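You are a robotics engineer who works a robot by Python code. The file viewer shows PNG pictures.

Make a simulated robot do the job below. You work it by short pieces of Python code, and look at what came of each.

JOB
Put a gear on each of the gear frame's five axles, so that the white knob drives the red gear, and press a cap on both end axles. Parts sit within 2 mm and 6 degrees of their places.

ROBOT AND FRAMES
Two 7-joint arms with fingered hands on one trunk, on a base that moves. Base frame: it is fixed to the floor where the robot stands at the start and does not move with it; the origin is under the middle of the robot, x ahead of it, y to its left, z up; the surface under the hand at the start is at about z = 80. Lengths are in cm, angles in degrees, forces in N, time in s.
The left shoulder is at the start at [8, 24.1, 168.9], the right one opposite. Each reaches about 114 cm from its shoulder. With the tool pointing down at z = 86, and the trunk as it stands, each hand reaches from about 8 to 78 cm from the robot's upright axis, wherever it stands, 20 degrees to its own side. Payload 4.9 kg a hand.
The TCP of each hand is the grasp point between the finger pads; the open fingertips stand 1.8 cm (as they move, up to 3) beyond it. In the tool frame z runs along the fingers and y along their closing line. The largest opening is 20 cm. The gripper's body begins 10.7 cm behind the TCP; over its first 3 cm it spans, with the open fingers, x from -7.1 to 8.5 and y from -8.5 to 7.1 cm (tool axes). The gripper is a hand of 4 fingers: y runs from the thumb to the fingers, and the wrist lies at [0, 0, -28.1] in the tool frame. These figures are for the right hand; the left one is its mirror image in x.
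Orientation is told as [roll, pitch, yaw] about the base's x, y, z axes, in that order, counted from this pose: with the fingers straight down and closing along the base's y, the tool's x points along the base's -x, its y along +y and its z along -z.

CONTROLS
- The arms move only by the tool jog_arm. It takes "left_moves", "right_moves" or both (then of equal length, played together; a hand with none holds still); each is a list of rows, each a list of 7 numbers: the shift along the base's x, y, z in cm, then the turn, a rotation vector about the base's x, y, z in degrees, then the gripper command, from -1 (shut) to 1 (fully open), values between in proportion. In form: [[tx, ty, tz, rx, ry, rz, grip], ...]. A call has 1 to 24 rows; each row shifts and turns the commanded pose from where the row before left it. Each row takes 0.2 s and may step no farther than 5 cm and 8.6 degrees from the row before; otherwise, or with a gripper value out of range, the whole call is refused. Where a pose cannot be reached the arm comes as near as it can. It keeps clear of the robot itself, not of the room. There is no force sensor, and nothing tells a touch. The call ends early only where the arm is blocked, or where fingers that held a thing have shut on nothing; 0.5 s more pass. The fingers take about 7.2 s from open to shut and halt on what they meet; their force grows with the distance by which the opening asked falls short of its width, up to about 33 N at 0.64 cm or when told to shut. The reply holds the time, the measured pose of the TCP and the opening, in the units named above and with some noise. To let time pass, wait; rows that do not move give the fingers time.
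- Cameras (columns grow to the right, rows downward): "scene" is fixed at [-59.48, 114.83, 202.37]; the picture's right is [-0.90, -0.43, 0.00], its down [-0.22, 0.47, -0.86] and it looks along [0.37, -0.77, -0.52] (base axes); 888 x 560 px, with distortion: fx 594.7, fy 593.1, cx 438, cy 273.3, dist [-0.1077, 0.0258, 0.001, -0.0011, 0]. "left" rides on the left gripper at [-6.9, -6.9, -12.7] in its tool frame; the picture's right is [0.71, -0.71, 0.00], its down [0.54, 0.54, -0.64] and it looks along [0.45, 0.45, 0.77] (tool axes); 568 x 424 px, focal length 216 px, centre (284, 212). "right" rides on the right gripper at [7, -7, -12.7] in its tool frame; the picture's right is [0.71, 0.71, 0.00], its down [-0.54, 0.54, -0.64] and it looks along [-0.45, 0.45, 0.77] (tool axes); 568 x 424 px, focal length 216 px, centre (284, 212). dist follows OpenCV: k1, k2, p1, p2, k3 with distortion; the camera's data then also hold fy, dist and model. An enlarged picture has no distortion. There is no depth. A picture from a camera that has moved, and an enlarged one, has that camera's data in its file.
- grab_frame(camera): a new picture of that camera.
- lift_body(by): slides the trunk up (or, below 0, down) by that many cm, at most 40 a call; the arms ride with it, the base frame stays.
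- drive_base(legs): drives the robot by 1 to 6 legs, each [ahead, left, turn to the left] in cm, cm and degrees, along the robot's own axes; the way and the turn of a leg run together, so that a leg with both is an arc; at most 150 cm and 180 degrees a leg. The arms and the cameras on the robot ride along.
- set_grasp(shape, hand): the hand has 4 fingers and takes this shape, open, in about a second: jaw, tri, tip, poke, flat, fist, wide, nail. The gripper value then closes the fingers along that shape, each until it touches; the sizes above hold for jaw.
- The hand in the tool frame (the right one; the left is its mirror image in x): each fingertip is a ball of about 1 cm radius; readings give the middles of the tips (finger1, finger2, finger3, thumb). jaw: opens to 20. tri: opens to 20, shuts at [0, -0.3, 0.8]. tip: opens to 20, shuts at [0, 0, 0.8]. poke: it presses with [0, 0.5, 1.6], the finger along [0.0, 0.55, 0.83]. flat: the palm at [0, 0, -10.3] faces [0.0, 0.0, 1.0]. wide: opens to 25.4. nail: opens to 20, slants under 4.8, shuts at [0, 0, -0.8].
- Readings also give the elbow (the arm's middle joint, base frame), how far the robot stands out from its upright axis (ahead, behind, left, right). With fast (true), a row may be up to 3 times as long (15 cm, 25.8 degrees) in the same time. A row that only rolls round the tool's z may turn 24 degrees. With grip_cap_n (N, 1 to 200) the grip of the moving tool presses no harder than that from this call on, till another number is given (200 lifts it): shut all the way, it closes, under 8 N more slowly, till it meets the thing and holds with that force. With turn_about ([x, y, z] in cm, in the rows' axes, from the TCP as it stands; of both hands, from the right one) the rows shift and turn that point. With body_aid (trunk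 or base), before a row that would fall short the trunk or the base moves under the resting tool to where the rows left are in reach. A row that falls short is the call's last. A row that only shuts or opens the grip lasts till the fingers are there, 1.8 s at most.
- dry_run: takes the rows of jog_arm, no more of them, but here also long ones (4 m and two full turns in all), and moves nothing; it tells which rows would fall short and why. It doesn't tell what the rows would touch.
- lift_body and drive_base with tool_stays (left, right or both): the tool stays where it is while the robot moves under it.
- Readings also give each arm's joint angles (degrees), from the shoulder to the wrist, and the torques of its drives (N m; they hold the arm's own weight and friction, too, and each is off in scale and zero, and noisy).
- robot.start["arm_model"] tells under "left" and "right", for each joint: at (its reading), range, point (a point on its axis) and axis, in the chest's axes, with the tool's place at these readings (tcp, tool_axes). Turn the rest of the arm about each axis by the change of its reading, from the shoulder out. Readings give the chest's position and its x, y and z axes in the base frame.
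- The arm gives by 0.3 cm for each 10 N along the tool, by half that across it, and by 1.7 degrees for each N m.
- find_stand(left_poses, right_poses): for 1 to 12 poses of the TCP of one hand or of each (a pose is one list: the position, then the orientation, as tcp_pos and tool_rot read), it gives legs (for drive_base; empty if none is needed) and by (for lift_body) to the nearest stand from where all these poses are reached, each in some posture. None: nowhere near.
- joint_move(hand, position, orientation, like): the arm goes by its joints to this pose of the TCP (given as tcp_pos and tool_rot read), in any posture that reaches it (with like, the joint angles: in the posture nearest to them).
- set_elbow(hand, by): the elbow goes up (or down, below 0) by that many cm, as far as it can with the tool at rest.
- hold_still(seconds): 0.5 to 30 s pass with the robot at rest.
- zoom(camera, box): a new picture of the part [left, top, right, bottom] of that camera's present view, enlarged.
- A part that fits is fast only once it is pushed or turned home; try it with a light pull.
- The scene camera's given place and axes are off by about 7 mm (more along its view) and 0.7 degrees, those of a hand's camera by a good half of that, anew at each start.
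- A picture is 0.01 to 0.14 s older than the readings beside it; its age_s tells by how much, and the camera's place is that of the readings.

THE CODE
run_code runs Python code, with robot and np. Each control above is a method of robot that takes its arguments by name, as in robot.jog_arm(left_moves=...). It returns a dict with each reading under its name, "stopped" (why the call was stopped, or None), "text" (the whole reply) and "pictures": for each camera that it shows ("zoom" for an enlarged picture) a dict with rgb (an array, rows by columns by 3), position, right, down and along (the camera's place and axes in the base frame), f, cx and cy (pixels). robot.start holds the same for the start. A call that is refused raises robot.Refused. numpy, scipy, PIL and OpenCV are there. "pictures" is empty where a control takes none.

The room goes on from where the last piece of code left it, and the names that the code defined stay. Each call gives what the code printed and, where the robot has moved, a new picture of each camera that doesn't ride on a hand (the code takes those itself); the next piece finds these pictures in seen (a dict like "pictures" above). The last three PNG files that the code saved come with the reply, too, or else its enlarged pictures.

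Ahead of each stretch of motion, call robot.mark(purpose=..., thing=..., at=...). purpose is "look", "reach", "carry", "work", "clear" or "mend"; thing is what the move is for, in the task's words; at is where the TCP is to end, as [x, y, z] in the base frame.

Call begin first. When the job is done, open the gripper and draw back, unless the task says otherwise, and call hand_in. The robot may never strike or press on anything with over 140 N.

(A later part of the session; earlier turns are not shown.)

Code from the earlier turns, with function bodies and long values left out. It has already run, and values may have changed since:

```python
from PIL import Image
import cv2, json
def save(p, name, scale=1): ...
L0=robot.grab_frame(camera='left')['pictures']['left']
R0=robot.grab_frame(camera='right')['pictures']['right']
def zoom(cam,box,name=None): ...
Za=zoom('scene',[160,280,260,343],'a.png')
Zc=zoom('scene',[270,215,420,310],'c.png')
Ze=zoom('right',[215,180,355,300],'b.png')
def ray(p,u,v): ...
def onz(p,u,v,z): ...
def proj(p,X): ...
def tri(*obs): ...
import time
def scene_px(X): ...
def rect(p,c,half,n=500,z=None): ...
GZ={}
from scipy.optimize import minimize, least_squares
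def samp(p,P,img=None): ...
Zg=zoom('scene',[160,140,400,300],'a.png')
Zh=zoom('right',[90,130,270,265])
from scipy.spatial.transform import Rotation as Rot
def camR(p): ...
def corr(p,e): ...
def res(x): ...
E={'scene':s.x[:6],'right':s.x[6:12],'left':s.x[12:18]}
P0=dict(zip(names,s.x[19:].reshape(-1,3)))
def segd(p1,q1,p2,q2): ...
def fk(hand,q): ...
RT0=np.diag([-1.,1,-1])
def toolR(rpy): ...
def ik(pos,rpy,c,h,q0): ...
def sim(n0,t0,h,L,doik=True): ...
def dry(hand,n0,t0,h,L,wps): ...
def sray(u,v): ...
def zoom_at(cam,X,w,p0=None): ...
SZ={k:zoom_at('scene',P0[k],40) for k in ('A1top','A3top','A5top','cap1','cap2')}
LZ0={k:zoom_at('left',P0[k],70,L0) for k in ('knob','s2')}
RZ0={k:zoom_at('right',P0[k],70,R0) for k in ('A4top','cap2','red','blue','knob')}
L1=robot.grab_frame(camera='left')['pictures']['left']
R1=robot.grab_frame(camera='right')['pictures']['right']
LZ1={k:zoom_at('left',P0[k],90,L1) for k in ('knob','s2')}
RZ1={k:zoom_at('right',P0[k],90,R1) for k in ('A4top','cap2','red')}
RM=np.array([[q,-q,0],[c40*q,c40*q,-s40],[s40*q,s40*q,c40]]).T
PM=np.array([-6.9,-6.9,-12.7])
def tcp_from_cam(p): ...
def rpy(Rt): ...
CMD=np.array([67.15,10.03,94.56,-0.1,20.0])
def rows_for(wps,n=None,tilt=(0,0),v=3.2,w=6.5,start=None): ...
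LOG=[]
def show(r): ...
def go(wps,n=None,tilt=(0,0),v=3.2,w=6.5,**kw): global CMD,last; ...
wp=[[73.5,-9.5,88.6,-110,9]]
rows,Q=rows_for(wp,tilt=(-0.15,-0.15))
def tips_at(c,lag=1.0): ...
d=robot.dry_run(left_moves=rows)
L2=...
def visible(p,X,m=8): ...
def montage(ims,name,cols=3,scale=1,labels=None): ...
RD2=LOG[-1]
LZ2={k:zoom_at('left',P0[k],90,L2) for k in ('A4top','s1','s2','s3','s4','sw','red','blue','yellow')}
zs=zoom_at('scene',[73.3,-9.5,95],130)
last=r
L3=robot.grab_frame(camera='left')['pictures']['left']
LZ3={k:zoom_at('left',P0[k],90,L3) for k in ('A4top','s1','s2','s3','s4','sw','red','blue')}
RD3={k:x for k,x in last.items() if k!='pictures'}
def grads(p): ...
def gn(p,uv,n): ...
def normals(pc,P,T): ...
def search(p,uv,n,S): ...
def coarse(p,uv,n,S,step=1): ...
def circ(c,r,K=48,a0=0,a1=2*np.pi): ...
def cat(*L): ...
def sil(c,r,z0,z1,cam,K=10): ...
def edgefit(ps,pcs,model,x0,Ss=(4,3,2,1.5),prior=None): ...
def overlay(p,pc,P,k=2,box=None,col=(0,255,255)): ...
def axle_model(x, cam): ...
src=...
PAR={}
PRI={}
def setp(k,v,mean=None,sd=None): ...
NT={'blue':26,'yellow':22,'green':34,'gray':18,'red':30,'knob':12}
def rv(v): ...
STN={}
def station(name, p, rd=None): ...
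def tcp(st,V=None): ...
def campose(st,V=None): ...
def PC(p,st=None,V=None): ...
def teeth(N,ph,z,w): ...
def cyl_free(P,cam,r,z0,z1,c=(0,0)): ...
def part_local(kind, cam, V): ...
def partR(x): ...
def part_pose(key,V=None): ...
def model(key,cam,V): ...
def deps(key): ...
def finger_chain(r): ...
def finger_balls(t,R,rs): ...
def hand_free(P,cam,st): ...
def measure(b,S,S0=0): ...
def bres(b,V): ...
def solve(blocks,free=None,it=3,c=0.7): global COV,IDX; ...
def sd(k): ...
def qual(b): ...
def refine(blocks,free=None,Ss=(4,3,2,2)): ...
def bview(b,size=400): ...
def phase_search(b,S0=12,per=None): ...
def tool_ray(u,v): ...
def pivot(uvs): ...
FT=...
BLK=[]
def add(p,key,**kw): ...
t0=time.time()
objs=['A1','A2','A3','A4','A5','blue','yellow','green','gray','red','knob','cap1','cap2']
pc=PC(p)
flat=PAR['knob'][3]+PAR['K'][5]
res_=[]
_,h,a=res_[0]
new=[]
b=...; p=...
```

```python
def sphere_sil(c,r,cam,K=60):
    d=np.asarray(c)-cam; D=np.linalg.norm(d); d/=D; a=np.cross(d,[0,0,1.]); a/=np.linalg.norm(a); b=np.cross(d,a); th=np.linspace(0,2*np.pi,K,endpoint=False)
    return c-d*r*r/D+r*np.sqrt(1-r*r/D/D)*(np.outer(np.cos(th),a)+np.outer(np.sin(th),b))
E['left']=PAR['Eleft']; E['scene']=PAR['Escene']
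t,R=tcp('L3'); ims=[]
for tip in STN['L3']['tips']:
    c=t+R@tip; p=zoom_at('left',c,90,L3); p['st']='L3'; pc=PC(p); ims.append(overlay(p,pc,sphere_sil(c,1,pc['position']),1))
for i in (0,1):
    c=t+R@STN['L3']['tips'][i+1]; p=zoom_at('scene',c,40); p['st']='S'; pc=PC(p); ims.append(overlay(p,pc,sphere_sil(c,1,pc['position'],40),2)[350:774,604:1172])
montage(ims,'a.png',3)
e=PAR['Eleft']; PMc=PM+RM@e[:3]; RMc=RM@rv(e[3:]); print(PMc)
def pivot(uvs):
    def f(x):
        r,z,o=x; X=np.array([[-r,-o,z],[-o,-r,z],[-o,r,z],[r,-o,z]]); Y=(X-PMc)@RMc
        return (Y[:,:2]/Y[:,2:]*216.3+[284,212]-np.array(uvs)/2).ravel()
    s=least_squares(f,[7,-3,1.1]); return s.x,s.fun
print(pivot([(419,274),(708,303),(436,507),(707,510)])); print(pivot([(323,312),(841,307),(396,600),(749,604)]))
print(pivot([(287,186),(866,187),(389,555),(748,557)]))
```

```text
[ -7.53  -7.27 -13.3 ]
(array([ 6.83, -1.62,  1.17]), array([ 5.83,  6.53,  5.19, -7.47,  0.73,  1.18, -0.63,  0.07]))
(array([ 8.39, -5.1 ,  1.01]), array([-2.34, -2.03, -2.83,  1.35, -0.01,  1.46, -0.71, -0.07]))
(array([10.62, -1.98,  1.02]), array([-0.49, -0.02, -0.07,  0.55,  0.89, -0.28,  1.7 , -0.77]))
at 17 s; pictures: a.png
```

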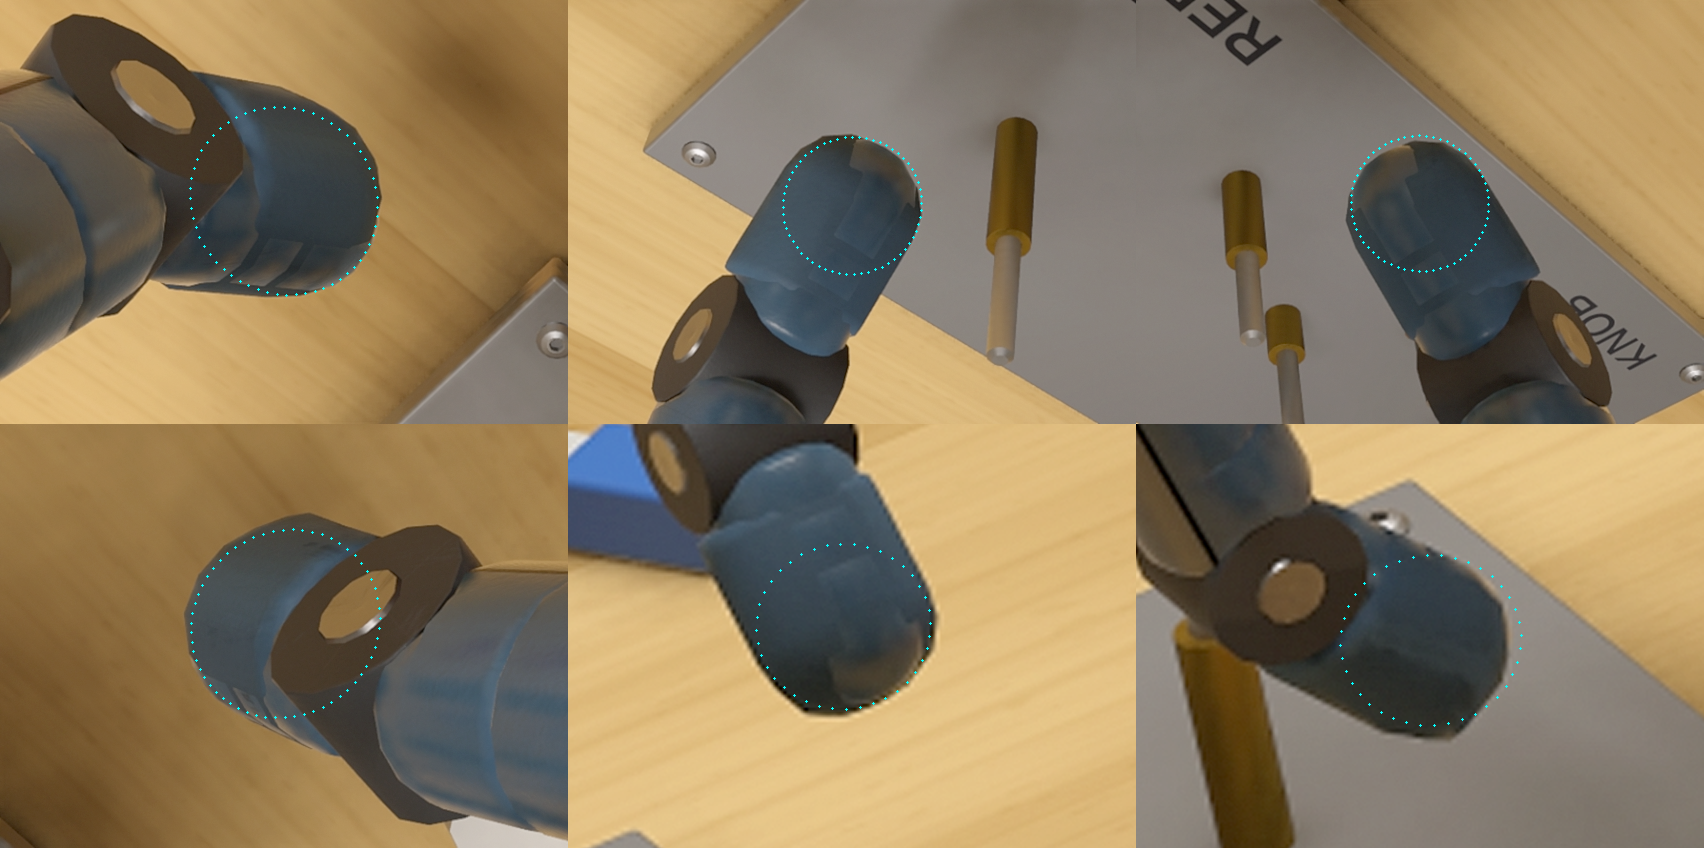

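```python
PRI['zt']=(np.array([80.]),np.array([0.05])); PRI['H']=(np.array([0.7,1.9,0.255,1.1]),np.array([.03,.03,.02,.03])); PRI['F']=(np.array([0.8,0.2,1,0.43,.25]),np.full(5,0.05)); PRI['Eleft'][1][:3]=[.4,.4,.8]
PRI['K']=(np.array([3.8,2.4,0.9,1.355,0.6,-15]),np.array([.1,.1,.1,.1,.01,.1]))
refine(BLK,Ss=(2,2))
for k in ('zt','H','F','Eleft','blue'): print(k,PAR[k].round(3).tolist(),'+-',sd(k).round(3).tolist())
save(zoom('left',[0,50,270,252]),'a.png',2)
save(zoom('scene',[215,200,325,290]),'b.png',1.2)
import os; print(sorted(os.listdir('.'))[:200])
```

```text
zt [80.007] +- [0.049]
H [0.692, 1.892, 0.251, 1.1] +- [0.013, 0.013, 0.002, 0.004]
F [0.813, 0.179, 1.001, 0.432, 0.249] +- [0.014, 0.006, 0.004, 0.002, 0.002]
Eleft [-0.19, -0.154, -0.933, 0.122, 0.046, -0.161] +- [0.048, 0.06, 0.075, 0.041, 0.1, 0.117]
blue [95.811, -34.936, 0.0, -3.182, 0.0, 0.0] +- [0.12, 0.129, 0.0, 0.167, 0.0, 0.0]
['.link', '.mark', '.new', '.shown', 'a.png', 'b.png', 'c.png', 'l.png', 'l0.png', 'now.json', 'pics', 'printed.txt', 'r.png', 'r0.png', 'z1.png']
at 17 s; pictures: a.png, b.png
```

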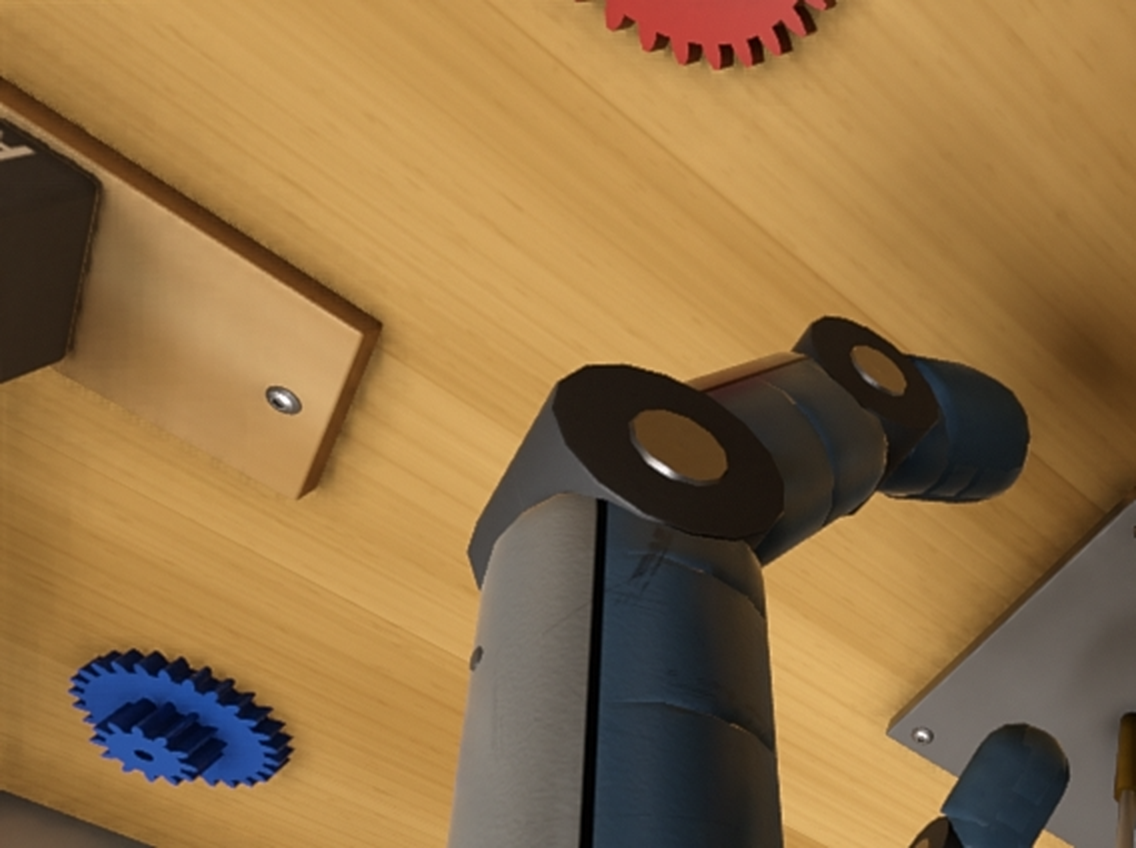

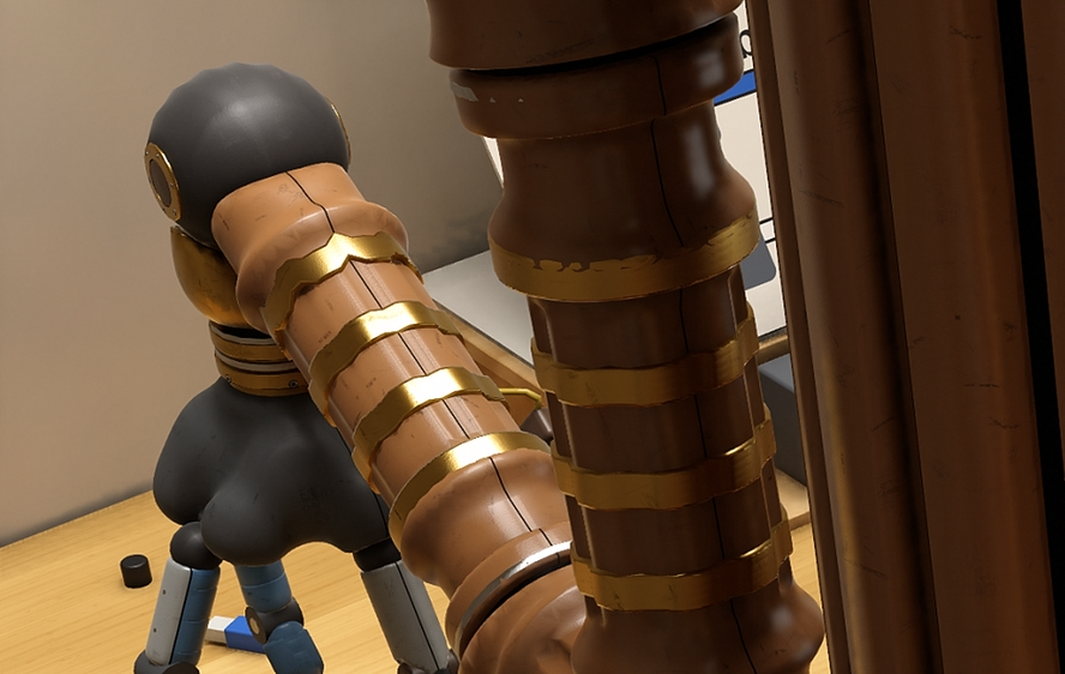

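```python
zs['st']='S'; Zg['st']='S'; R0['st']='R0'; R1['st']='R1'; Zc['st']='S'
Image.fromarray(zs['rgb'][0:200,480:720]).resize((960,800),Image.LANCZOS).save('a.png')
a=np.radians(-20.3); nrm=np.array([np.cos(a),np.sin(a),0]); tan_=np.array([-np.sin(a),np.cos(a),0])
B=np.r_[PAR['blue'][:2],0]
def nt(v): v=np.asarray(v)-B; return np.array([v@nrm,v@tan_,v[2]])
X,e_=tri((PC(Zg),340.5,149),(PC(R0),37,300)); print('board TL',nt(X),e_)
for z in (84,85,86,87,88):
    print(z,'ledge corner',nt(onz(PC(Zh),317,113,z)),'ledge side',nt(onz(PC(Zh),290,131,z)),'screws',nt(onz(PC(zs),689/1.3,45/1.3,z)),nt(onz(PC(zs),849/1.3,151/1.3,z)))
print('wall',nt(onz(PC(Zh),196,214,80)),nt(onz(PC(Zh),380,388,80)))
```

```text
board TL [  3.45  -7.15 113.62] [0.04, 0.04]
84 ledge corner [-9.86 -6.17 84.  ] ledge side [-7.05 -5.84 84.  ] screws [11.01 -9.34 84.  ] [-3.37 -9.56 84.  ]
85 ledge corner [-10.52  -6.46  85.  ] ledge side [-7.77 -6.13 85.  ] screws [ 9.24 -8.53 85.  ] [-5.02 -8.74 85.  ]
86 ledge corner [-11.18  -6.74  86.  ] ledge side [-8.49 -6.42 86.  ] screws [ 7.47 -7.71 86.  ] [-6.66 -7.93 86.  ]
87 ledge corner [-11.84  -7.02  87.  ] ledge side [-9.22 -6.71 87.  ] screws [ 5.7 -6.9 87. ] [-8.31 -7.11 87.  ]
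88 ledge corner [-12.5   -7.31  88.  ] ledge side [-9.94 -7.   88.  ] screws [ 3.93 -6.09 88.  ] [-9.96 -6.3  88.  ]
wall [ 9.21 -1.66 80.  ] [ 9.2 24.8 80. ]
at 17 s; pictures: a.png
```

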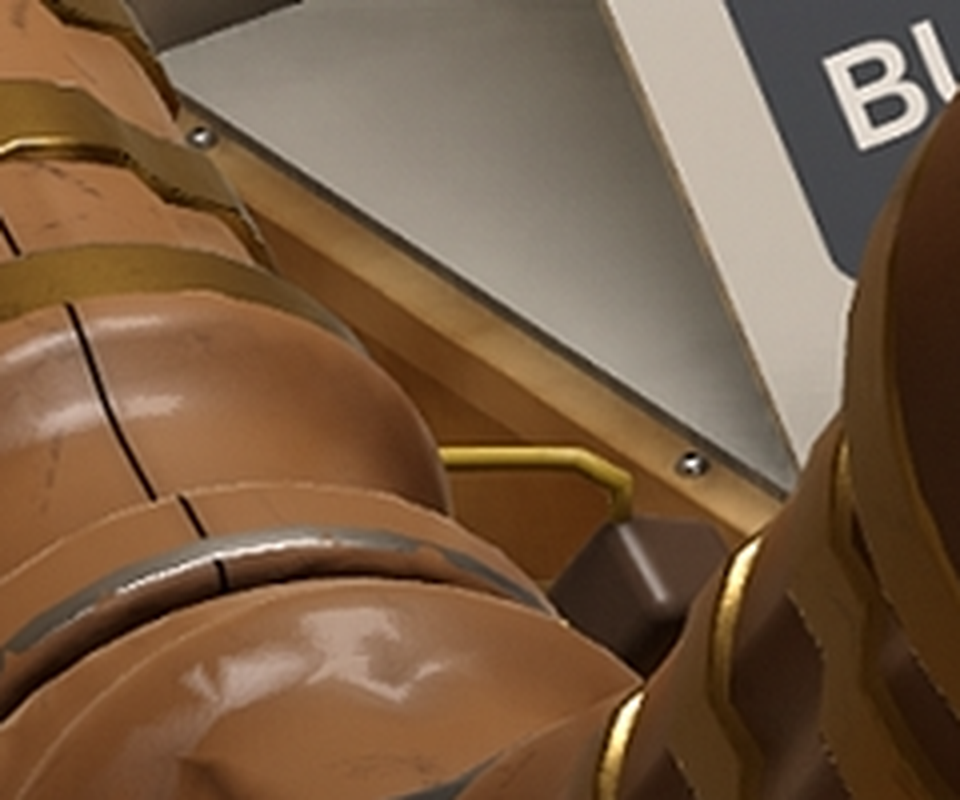

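```python
FT=np.array([[1,4.8,-12,5.9,-3.9,3.1,-1.0],[3.1,4.8,-12,7.1,-4.4,4.9,-1.3],[5.5,4.8,-12,8.39,-5.1,6.83,-1.62],[11,4.8,-12,9.3,-5.4,10.62,-1.98]])
NS=3
def newstation():
    global NS,LC,ST
    NS+=1; ST=f'L{NS}'; LC=robot.grab_frame(camera='left')['pictures']['left']; LC['cam']='left'; LC['st']=ST; station(ST,LC,last)
    t,R=tcp(ST); print(ST,'tcp',t,rpy(R),'minus cmd',t-CMD[:3]); STN[ST]['cmd']=CMD.copy(); return ST
def shot(X,w=95):
    E['left']=PAR['Eleft']; p=zoom_at('left',X,w,LC); p['st']=ST; return p
def sshot(X,w=40):
    E['scene']=PAR['Escene']; p=zoom_at('scene',X,w); p['st']='S'; p['hand']=ST; return p
def centre(key):
    P=model(key,np.array([0,0,300.]),PAR)[0]; return (P.min(0)+P.max(0))/2
def observe(keys,S0=16,w=95):
    out=[]
    for k in keys:
        c=centre(k)
        if not visible(LC,c,4): continue
        pc=PC(LC); P,T,vis=model(k,pc['position'],PAR); uv=proj(pc,P); v2=vis&hand_free(P,pc['position'],ST)&((uv[:,1]<300)|(uv[:,0]<70)|(uv[:,0]>520))
        if v2.sum()<0.3*vis.sum() and v2.sum()<80: continue
        b=add(shot(c,w),k); measure(b,4,S0); out.append(b)
    return out
t,R=tcp('L3'); CMD=np.r_[t,rpy(R)[2],9.0]
robot.mark(purpose='reach',thing='blue gear',at=[95.8,-34.9,82.6])
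tg=B-1*nrm+2.5*tan_
go([[tg[0],tg[1],87,-154.5,3.7]])
newstation(); save(LC,'l.png',2)
nb=observe(['blue','cap1','gray'],24); print([(b['key'],b['o']) for b in nb])
solve(BLK,c=20); refine(BLK,Ss=(4,2,2))
for k in ('zt','H','Eleft','blue','P'+ST): print(k,PAR[k].round(3).tolist(),'+-',sd(k).round(3).tolist())
montage([bview(b,500) for b in nb],'a.png',3)
```

```text
t 20.6 tcp [95.81, -32.36, 86.84] [-0.2, 0.1, -154.5] w 3.73 | cmd [  95.74  -32.24   87.   -154.5     3.7 ] | stopped None
 tips [[-2.69, 0.01, 0.84], [0.01, 2.62, 0.78], [2.68, -0.02, 0.82], [0.06, -2.8, 0.81]] 
 q [15.5, 25.7, -2.8, 77.0, 1.2, -102.5, -29.3] tau [1.44, 31.33, -2.42, 13.37, -0.37, 0.33, -0.3] elbow [61.94, -8.47, 110.52] chest z 148.78
{"left joints allow a turn about the tool's z of": [180.0, -240.0]}
L4 tcp [ 95.76 -32.25  86.8 ] [  -0.18    0.1  -154.53] minus cmd [ 0.02 -0.01 -0.2 ]
[('blue', array([ 4., -3.])), ('gray', array([-3., -3.]))]
zt [80.006] +- [0.049]
H [0.692, 1.893, 0.251, 1.1] +- [0.013, 0.013, 0.002, 0.003]
Eleft [-0.208, -0.12, -0.957, 0.116, 0.097, -0.221] +- [0.035, 0.054, 0.055, 0.039, 0.068, 0.076]
blue [95.858, -34.898, 0.0, -3.123, 0.0, 0.0] +- [0.066, 0.067, 0.0, 0.107, 0.0, 0.0]
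PL4 [-0.008, -0.013, 0.083, -0.007, -0.013, 0.018] +- [0.046, 0.047, 0.033, 0.043, 0.05, 0.04]
at 21 s; pictures: scene, l.png, a.png
```

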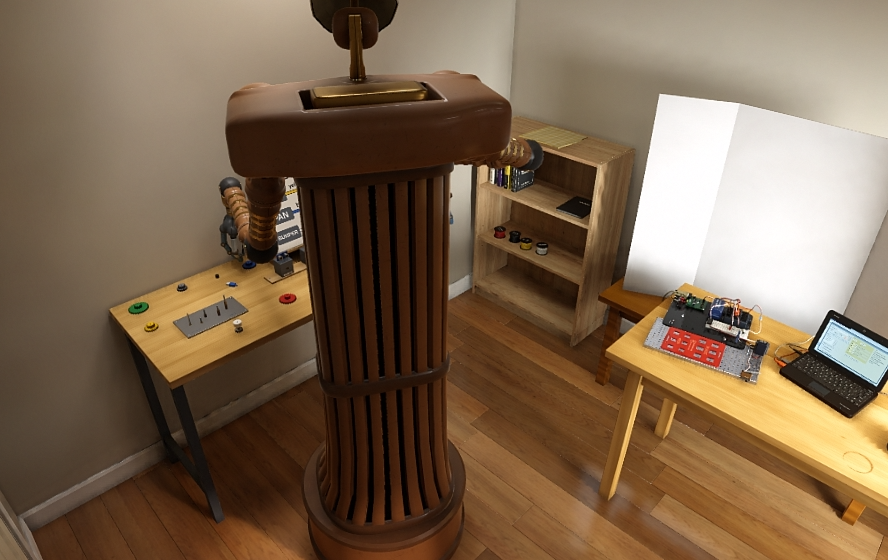

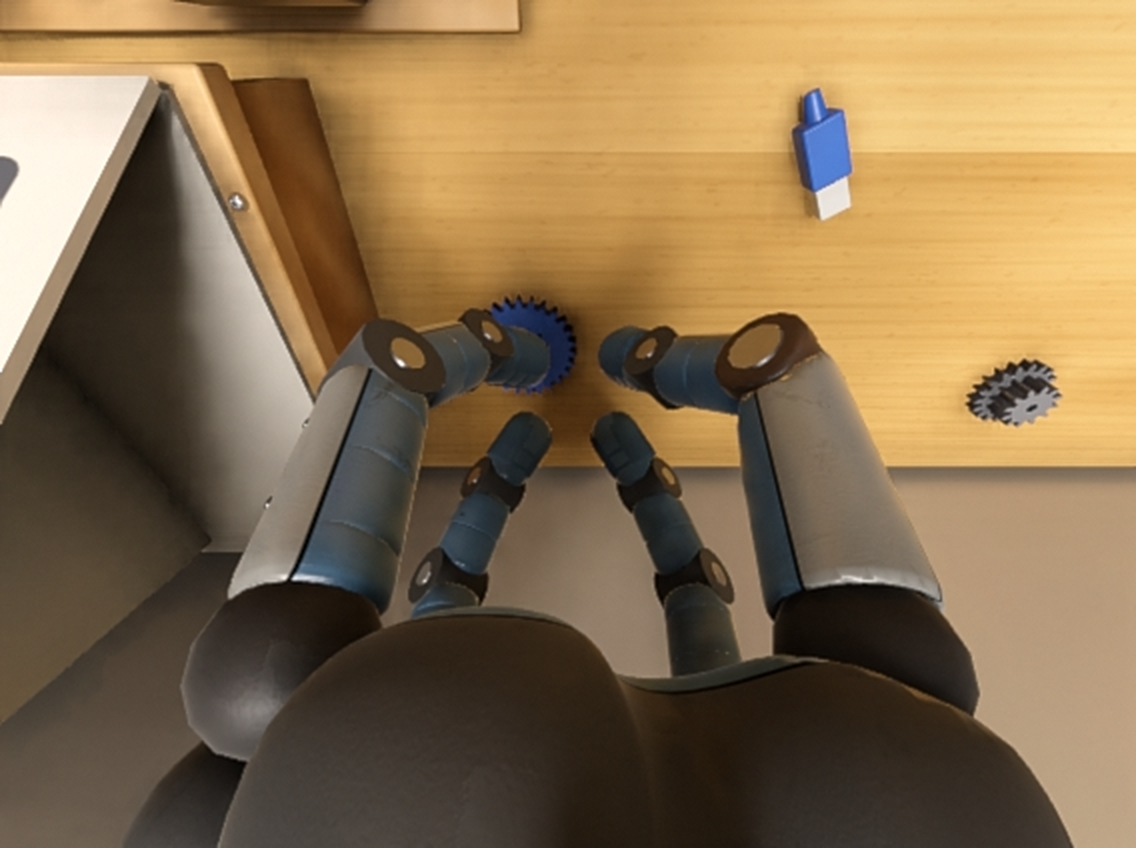

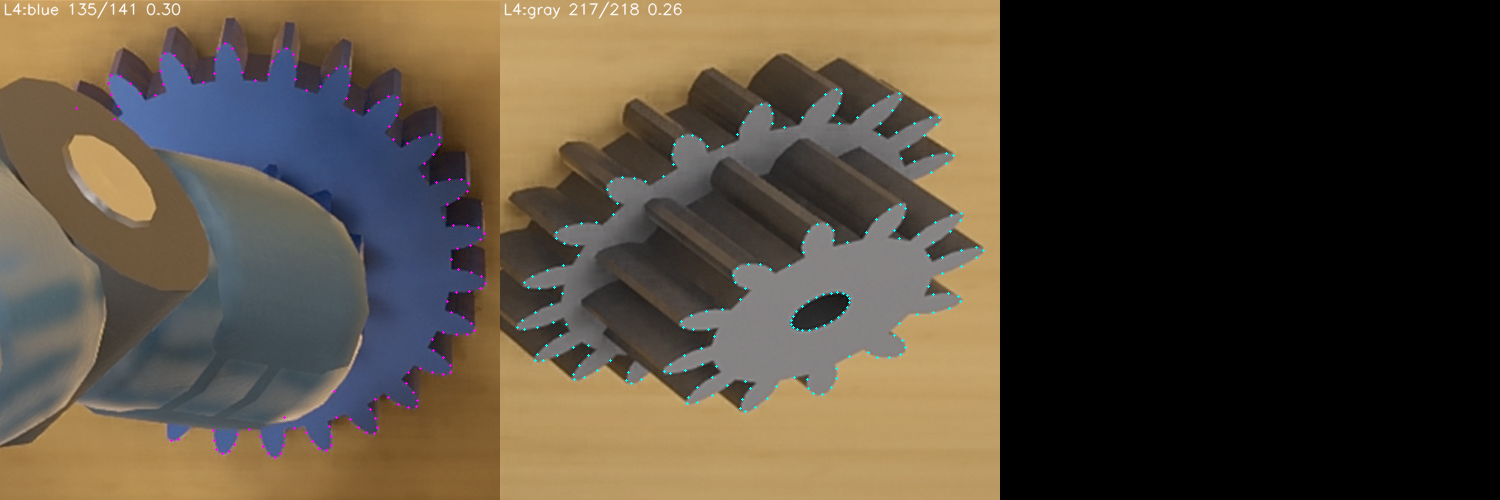

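```python
e=PAR['Eleft']; PMc=PM+RM@e[:3]; RMc=RM@rv(e[3:]); print(PMc)
print(pivot([(491,333),(647,349),(473,477),(668,477)])); print(pivot([(408,352),(756,348),(425,571),(717,572)]))
B=np.r_[PAR['blue'][:2],0]; pc=PC(LC)
X,e_=tri((PC(zs),849/1.3,151/1.3),(pc,238/2,201/2)); print('screw',nt(X),e_)
for uv in ((222,66),(336,362)): print('edge',nt(onz(pc,uv[0]/2,uv[1]/2,X[2]-1.2)))
for uv in ((200,68),(322,372)): print('top edge',nt(onz(pc,uv[0]/2,uv[1]/2,X[2]-.1)))
for uv in ((306,79),(376,315),(800,466)): print('foot',nt(onz(pc,uv[0]/2,uv[1]/2,80)))
t,R=tcp(ST); p=shot(t+R@[0,0,.8],130); pc=PC(p)
Image.fromarray(overlay(p,pc,np.vstack([sphere_sil(t+R@tip,1,pc['position']) for tip in STN[ST]['tips']]),2)).save('a.png')
p=sshot(t-[0,0,1],50); pc=PC(p)
Image.fromarray(overlay(p,pc,np.vstack([sphere_sil(t+R@tip,1,pc['position'],30) for tip in STN[ST]['tips']]),1)).save('b.png')
```

```text
[ -7.55  -7.25 -13.36]
(array([ 4.43, -1.39,  1.05]), array([ 3.09,  3.23,  2.2 , -4.45,  1.53,  0.57,  0.16,  0.92]))
(array([ 6.64, -4.6 ,  0.98]), array([-2.58, -1.6 , -2.94,  1.12,  0.82,  0.45,  0.43,  0.42]))
screw [-8.32 -7.09 87.  ] [0.03, 0.03]
edge [-11.23  -6.8   85.8 ]
edge [-2.35 -6.75 85.8 ]
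top edge [-11.2   -6.67  86.9 ]
top edge [-2.61 -6.73 86.9 ]
foot [-10.82  -7.46  80.  ]
foot [-1.5  -7.37 80.  ]
foot [ 8.91 17.96 80.  ]
at 21 s; pictures: a.png, b.png
```

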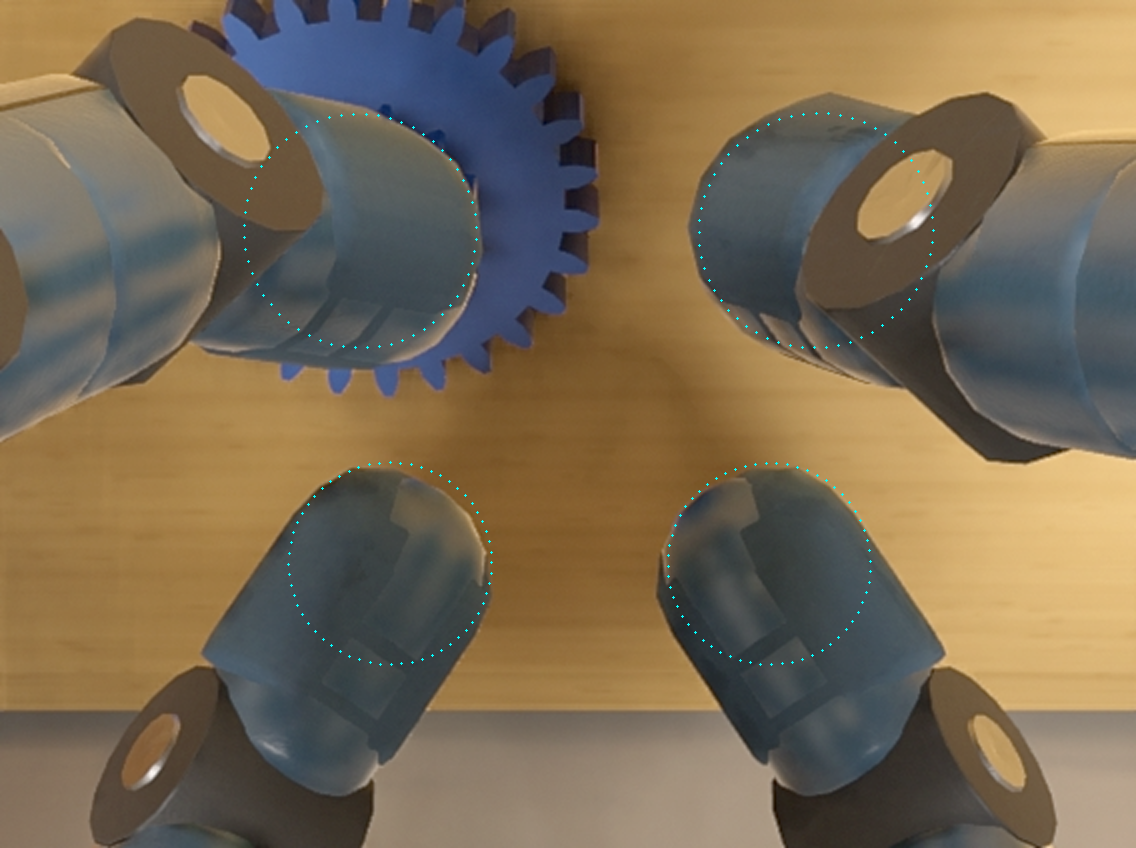

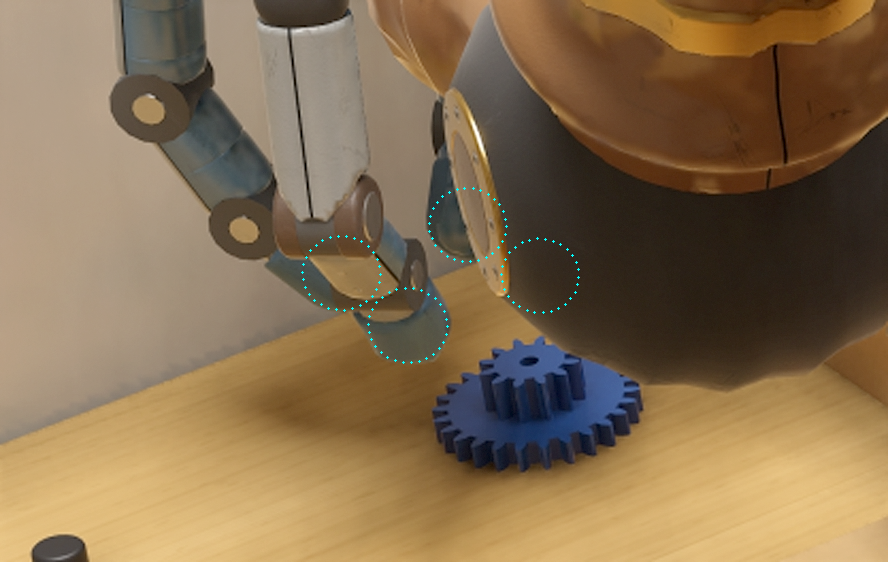

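```python
FT=np.array([[1,5.2,-11.5,5.6,-4.2,2.9,-1.2],[2.69,5.2,-11.5,6.64,-4.6,4.43,-1.39],[5.5,5.2,-11.5,8.39,-5.1,6.83,-1.62],[11,5.2,-11.5,9.3,-5.4,10.62,-1.98]])
def rebase():
    global CMD
    t,R=tcp(ST); a=rpy(R); CMD=np.r_[t,CMD[3]+((a[2]-CMD[3]+180)%360-180),CMD[4]]
    z=-R[:,2]; return np.degrees([z[1],-z[0]])   # turn about base x,y that levels the hand
tl=rebase(); print(CMD,tl)
g=PAR['blue']
robot.mark(purpose='reach',thing='blue gear',at=[g[0],g[1],82.55])
go([[g[0],g[1],84.2,-154.5,3.7],[g[0],g[1],82.55,-154.5,3.7]],n=7,tilt=tl)
newstation(); save(LC,'l.png',1.5)
nb=observe(['blue','cap1','gray'],24); print([(b['key'],b['o']) for b in nb])
solve(nb,['P'+ST],c=20); refine(nb,['P'+ST]); solve(BLK)
for k in ('Eleft','blue','P'+ST): print(k,PAR[k].round(3).tolist(),'+-',sd(k).round(3).tolist())
print(tcp(ST)[0],rpy(tcp(ST)[1]))
montage([bview(b,500) for b in nb],'a.png',3)
```

```text
[  95.76  -32.27   86.88 -154.51    3.7 ] [-0.2   0.02]
t 22.3 tcp [95.79, -35.05, 82.62] [0.1, 0.0, -154.4] w 3.82 | cmd [  95.86  -34.9    82.55 -154.5     3.7 ] | stopped None
 tips [[-2.74, -0.07, 0.75], [-0.03, 2.89, 0.79], [2.83, 0.01, 0.75], [-0.02, -2.95, 0.82]] 
 q [13.7, 27.5, -3.0, 68.1, 1.5, -95.2, -27.4] tau [1.55, 31.2, -2.55, 12.39, -0.38, 0.28, -0.26] elbow [62.49, -9.68, 110.98] chest z 148.79
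{"left joints allow a turn about the tool's z of": [160.0, -220.0]}
L5 tcp [ 95.82 -35.03  82.66] [   0.11    0.05 -154.46] minus cmd [-0.04 -0.13  0.11]
[('blue', array([-8.,  2.])), ('cap1', array([-7.,  0.]))]
Eleft [-0.199, -0.133, -0.964, 0.121, 0.053, -0.17] +- [0.033, 0.052, 0.05, 0.038, 0.061, 0.069]
blue [95.831, -34.947, 0.0, -3.166, 0.0, 0.0] +- [0.056, 0.055, 0.0, 0.094, 0.0, 0.0]
PL5 [0.016, 0.059, -0.029, 0.013, 0.003, -0.023] +- [0.036, 0.036, 0.029, 0.045, 0.05, 0.042]
[ 95.83 -34.97  82.63] [   0.1     0.06 -154.48]
at 22 s; pictures: scene, l.png, a.png
```

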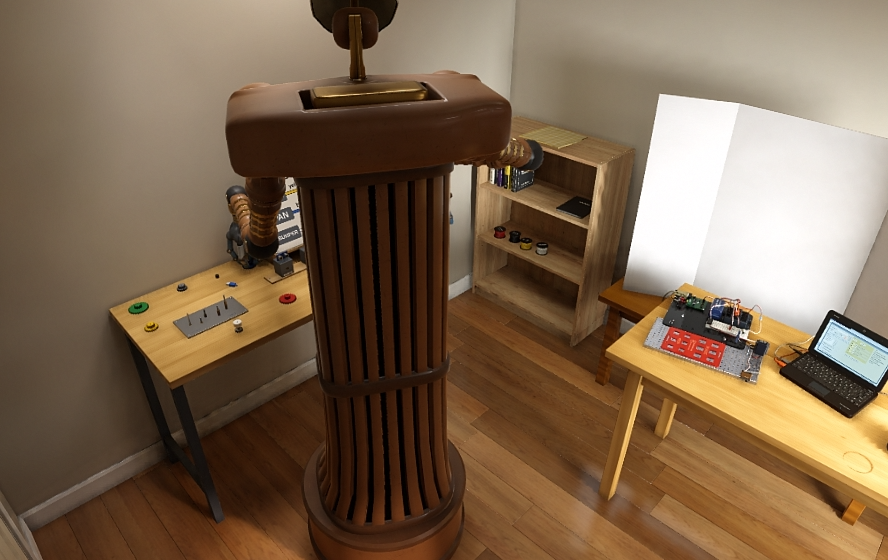

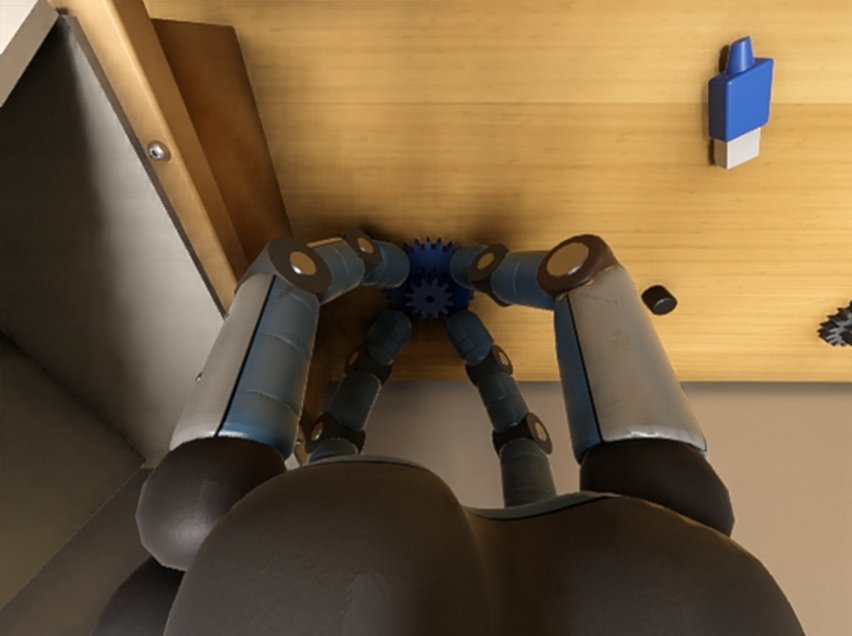

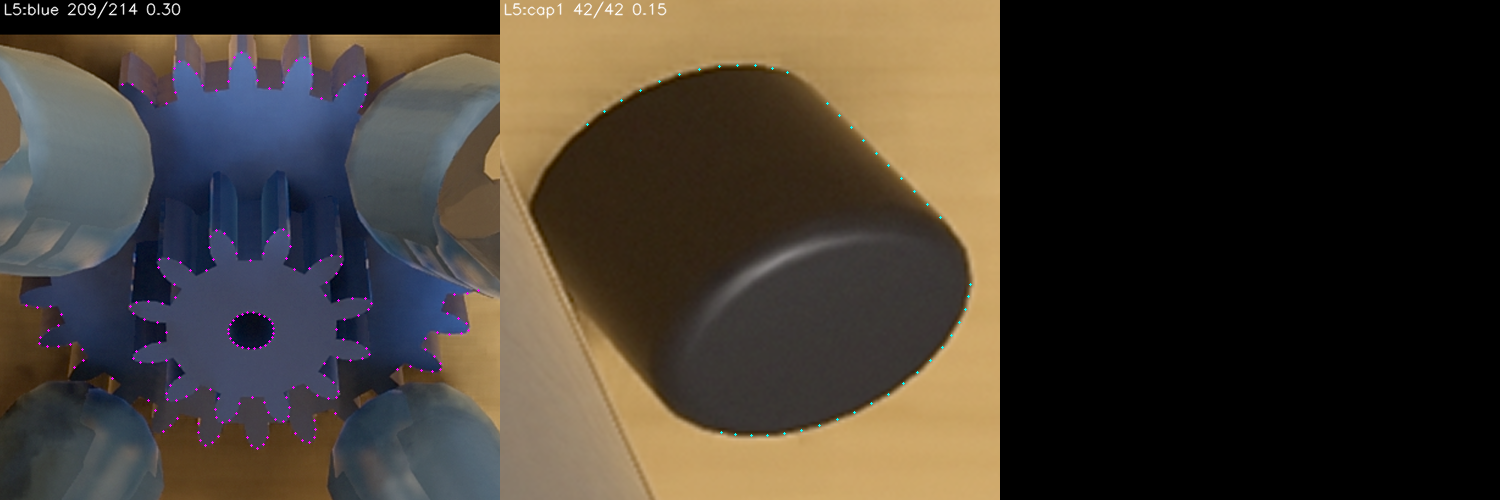

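```python
def raw(rows,**kw):
    global CMD,last
    rows=[[float(x) for x in r] for r in rows]
    r=robot.jog_arm(left_moves=rows,**kw); a=np.array(rows); CMD=CMD+np.r_[a[:,:3].sum(0),a[:,5].sum(),0]; CMD[4]=(a[-1,6]+1)*10
    last=r; LOG.append((CMD.copy(),{k:x for k,x in r.items() if k!='pictures'})); show(r); return r
def setpart(key,t,R,sd=(1,1,1,20,5,5)):
    z=R[:,2]; tl=np.degrees(np.arcsin([-z[1],z[0]])); M=rv([*tl,0]).T@R
    setp(key,[*(t-[0,0,PAR['zt'][0]]),np.degrees(np.arctan2(M[1,0],M[0,0])),*tl],sd=sd)
def inhand(key):
    t,R=tcp(ST); tg,Rg=part_pose(key); return R.T@(tg-t),R.T@Rg
def rel_str(rel):
    return f"in hand {rel[0].round(3).tolist()} rot {Rot.from_matrix(RT0@rel[1]).as_euler('zyx',degrees=True).round(2).tolist()}"
def fit_held(kind,S0=12,w=95,ps=0):
    global REL
    t,R=tcp(ST); key=kind+'_'+ST; setpart(key,t+R@REL[0],R@REL[1])
    b=add(shot(centre(key),w),key)
    if ps: phase_search(b,S0,ps)
    measure(b,5,S0); solve([b],[key],c=10); refine([b],[key],(8,5,3,2,2)); return key,b
REL=inhand('blue'); print(rel_str(REL))
raw([[0,0,-0.11,0,0,0,-0.63],[0,0,0,0,0,0,-1]],grip_cap_n=12)
newstation()
nb=observe(['cap1'],24); solve(nb,['P'+ST],c=20); refine(nb,['P'+ST])
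key,b=fit_held('blue',ps=12); REL=inhand(key); print(rel_str(REL),PAR[key],sd(key)); print(tcp(ST)[0],rpy(tcp(ST)[1]))
Image.fromarray(bview(b,800)).save('a.png')
```

```text
in hand [0.005, -0.024, 2.625] rot [151.31, -0.06, -0.1]
t 24.5 tcp [95.87, -35.15, 82.59] [0.1, 0.0, -154.4] w 2.68 | cmd [  95.86  -34.9    82.44 -154.5     0.  ] | stopped None
 tips [[-2.12, 0.0, 0.78], [0.23, 1.95, 0.68], [1.85, 0.09, 0.66], [-0.01, -2.11, 0.56]] 
 q [13.7, 27.6, -3.0, 67.7, 1.6, -95.0, -27.5] tau [1.21, 30.9, -3.25, 11.34, -0.22, 0.42, -0.31] elbow [62.46, -9.54, 111.38] chest z 148.8
{"left joints allow a turn about the tool's z of": [160.0, -220.0]}
L6 tcp [ 95.89 -35.04  82.54] [   0.09    0.01 -154.47] minus cmd [ 0.03 -0.14  0.1 ]
in hand [-0.073, -0.029, 2.522] rot [147.23, 0.04, -0.04] [ 95.8  -35.    -0.03  -7.24  -0.03  -0.06] [0.02 0.01 0.02 0.1  0.24 0.22]
[ 95.88 -34.99  82.5 ] [   0.1     0.   -154.47]
at 25 s; pictures: scene, a.png
```

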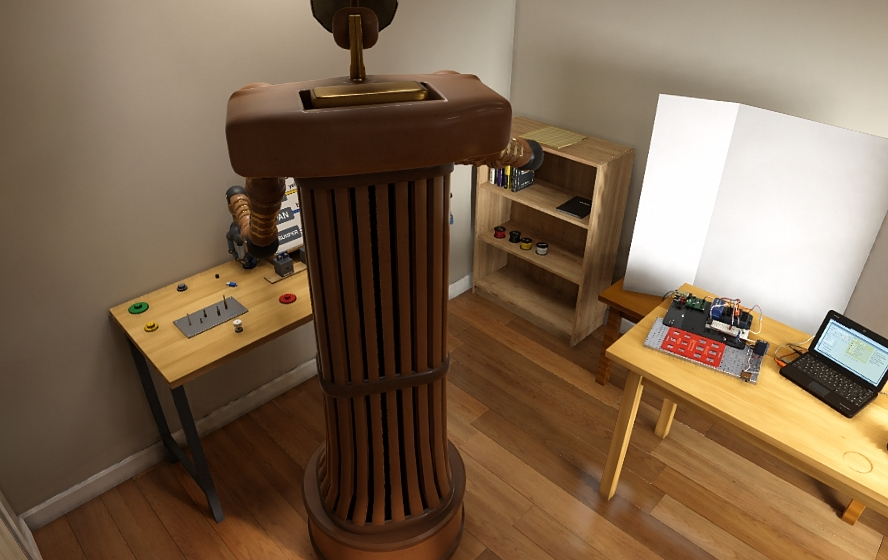

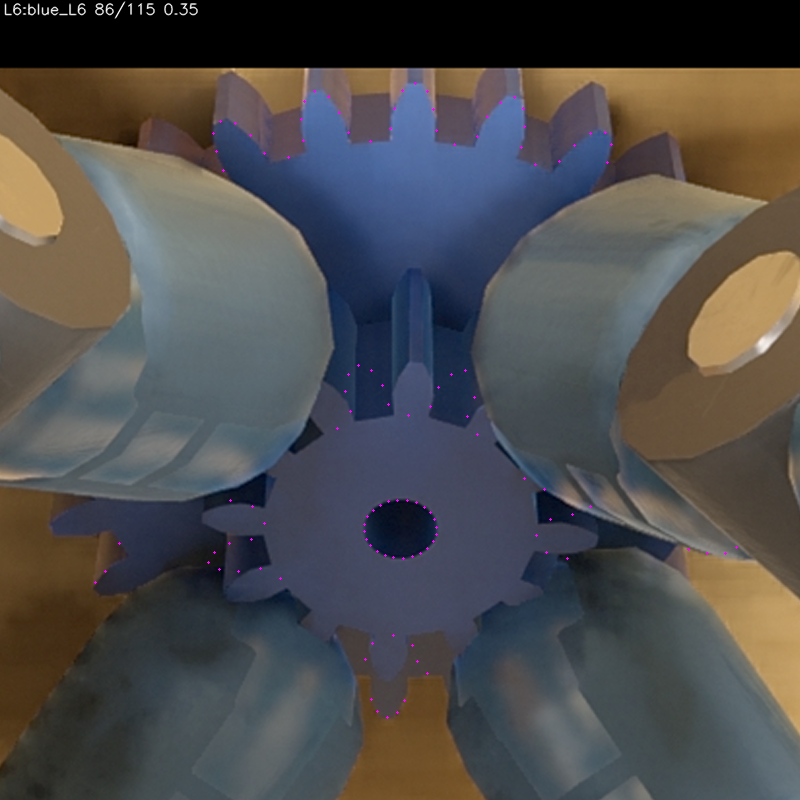

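```python
BLK.remove(b); key,b=fit_held('blue',S0=4,ps=40); REL=inhand(key); print(rel_str(REL),PAR[key],qual(b))
tl=rebase(); c=CMD.copy(); A=PAR['A2']
robot.mark(purpose='carry',thing='blue gear',at=[A[0],A[1],83.5])
wp=[[c[0],c[1]+0.1,84.2,-154.5,0],[c[0]-1,c[1]+6,88.3,-152,0],[86.6,-4.5,89.2,-112,0],[A[0],A[1],88.3,-101.7,0]]
rows,Q=rows_for(wp,tilt=tl); d=robot.dry_run(left_moves=rows); print(len(rows),d['text'][:200])
if 'every row is in reach' in d:
    go(wp,tilt=tl)
    newstation(); save(LC,'l.png',1.5)
    nb=observe(['A1','A2','A3','A4','A5','red','knob','gray','green','yellow','cap1'],14); print([(b['key'],b['o']) for b in nb])
    solve(nb,['P'+ST],c=10); refine(nb,['P'+ST])
    key,b=fit_held('blue'); REL=inhand(key); print(rel_str(REL),PAR[key],sd(key)); print(tcp(ST)[0],rpy(tcp(ST)[1]))
    montage([bview(x,400) for x in [b]+nb],'a.png',4)
    save(sshot([*A,85],40),'b.png')
```

```text
Traceback (most recent call last):
  File "code30", line 2, in <module>
    BLK.remove(b); key,b=fit_held('blue',S0=4,ps=40); REL=inhand(key); print(rel_str(REL),PAR[key],qual(b))
    ~~~~~~~~~~^^^
ValueError: The truth value of an array with more than one element is ambiguous. Use a.any() or a.all()
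at 25 s; pictures: none, as the robot has not moved
```

```python
def drop(*bs): BLK[:]=[x for x in BLK if not any(x is y for y in bs)]
drop(b); key,b=fit_held('blue',S0=4,ps=40); REL=inhand(key); print(rel_str(REL),PAR[key],qual(b))
tl=rebase(); c=CMD.copy(); A=PAR['A2']
robot.mark(purpose='carry',thing='blue gear',at=[A[0],A[1],83.5])
wp=[[c[0],c[1]+0.1,84.2,-154.5,0],[c[0]-1,c[1]+6,88.3,-152,0],[86.6,-4.5,89.2,-112,0],[A[0],A[1],88.3,-101.7,0]]
rows,Q=rows_for(wp,tilt=tl); d=robot.dry_run(left_moves=rows); print(len(rows),d['text'][:200])
if 'every row is in reach' in d:
    go(wp,tilt=tl)
    newstation(); save(LC,'l.png',1.5)
    nb=observe(['A1','A2','A3','A4','A5','red','knob','gray','green','yellow','cap1'],14); print([(b['key'],b['o']) for b in nb])
    solve(nb,['P'+ST],c=10); refine(nb,['P'+ST])
    key,b=fit_held('blue',ps=30); REL=inhand(key); print(rel_str(REL),PAR[key],sd(key)); print(tcp(ST)[0],rpy(tcp(ST)[1]))
    montage([bview(x,400) for x in [b]+nb],'a.png',4)
    save(sshot([*A,85],40),'b.png')
```

```text
in hand [-0.074, -0.031, 2.519] rot [161.1, 0.05, -0.07] [ 95.8  -35.    -0.03   6.64   0.    -0.06] L6:blue_L6 111/116 0.29
17 every row is in reach
left fingertips at the last pose, as now bent (base frame): [[83.7, 1.1, 87.6], [86.1, 2.9, 87.6], [84.5, 5.0, 87.6], [82.1, 3.6, 87.7]]
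t 28.3 tcp [84.11, 3.22, 88.23] [0.2, -0.2, -101.9] w 2.64 | cmd [  84.08    3.15   88.3  -101.7     0.  ] | stopped None
 tips [[-2.03, -0.07, 0.72], [0.02, 1.92, 0.64], [2.01, -0.1, 0.7], [-0.01, -2.11, 0.56]] 
 q [31.3, -3.0, 15.2, 116.1, 1.3, -113.0, -9.9] tau [1.56, 16.31, -2.62, 11.36, -0.32, 0.16, -0.2] elbow [44.13, 4.91, 103.95] chest z 148.77
{"left joints allow a turn about the tool's z of": [160.0, -180.0]}
L7 tcp [84.1   3.22 88.24] [   0.22   -0.22 -101.91] minus cmd [ 0.02  0.07 -0.06]
[('A1', array([ -2., -13.])), ('A2', array([1., 2.])), ('A3', array([2., 3.])), ('A4', array([3., 5.])), ('A5', array([5., 6.])), ('gray', array([3., 0.])), ('yellow', array([0., 0.]))]
in hand [-0.059, -0.03, 2.623] rot [164.38, -2.68, -0.26] [84.01  3.1   5.65 62.53 -2.88  0.63] [0.02 0.01 0.03 0.11 0.25 0.24]
[84.05  3.16 88.28] [   0.23   -0.27 -101.85]
at 28 s; pictures: scene, l.png, a.png, b.png
```

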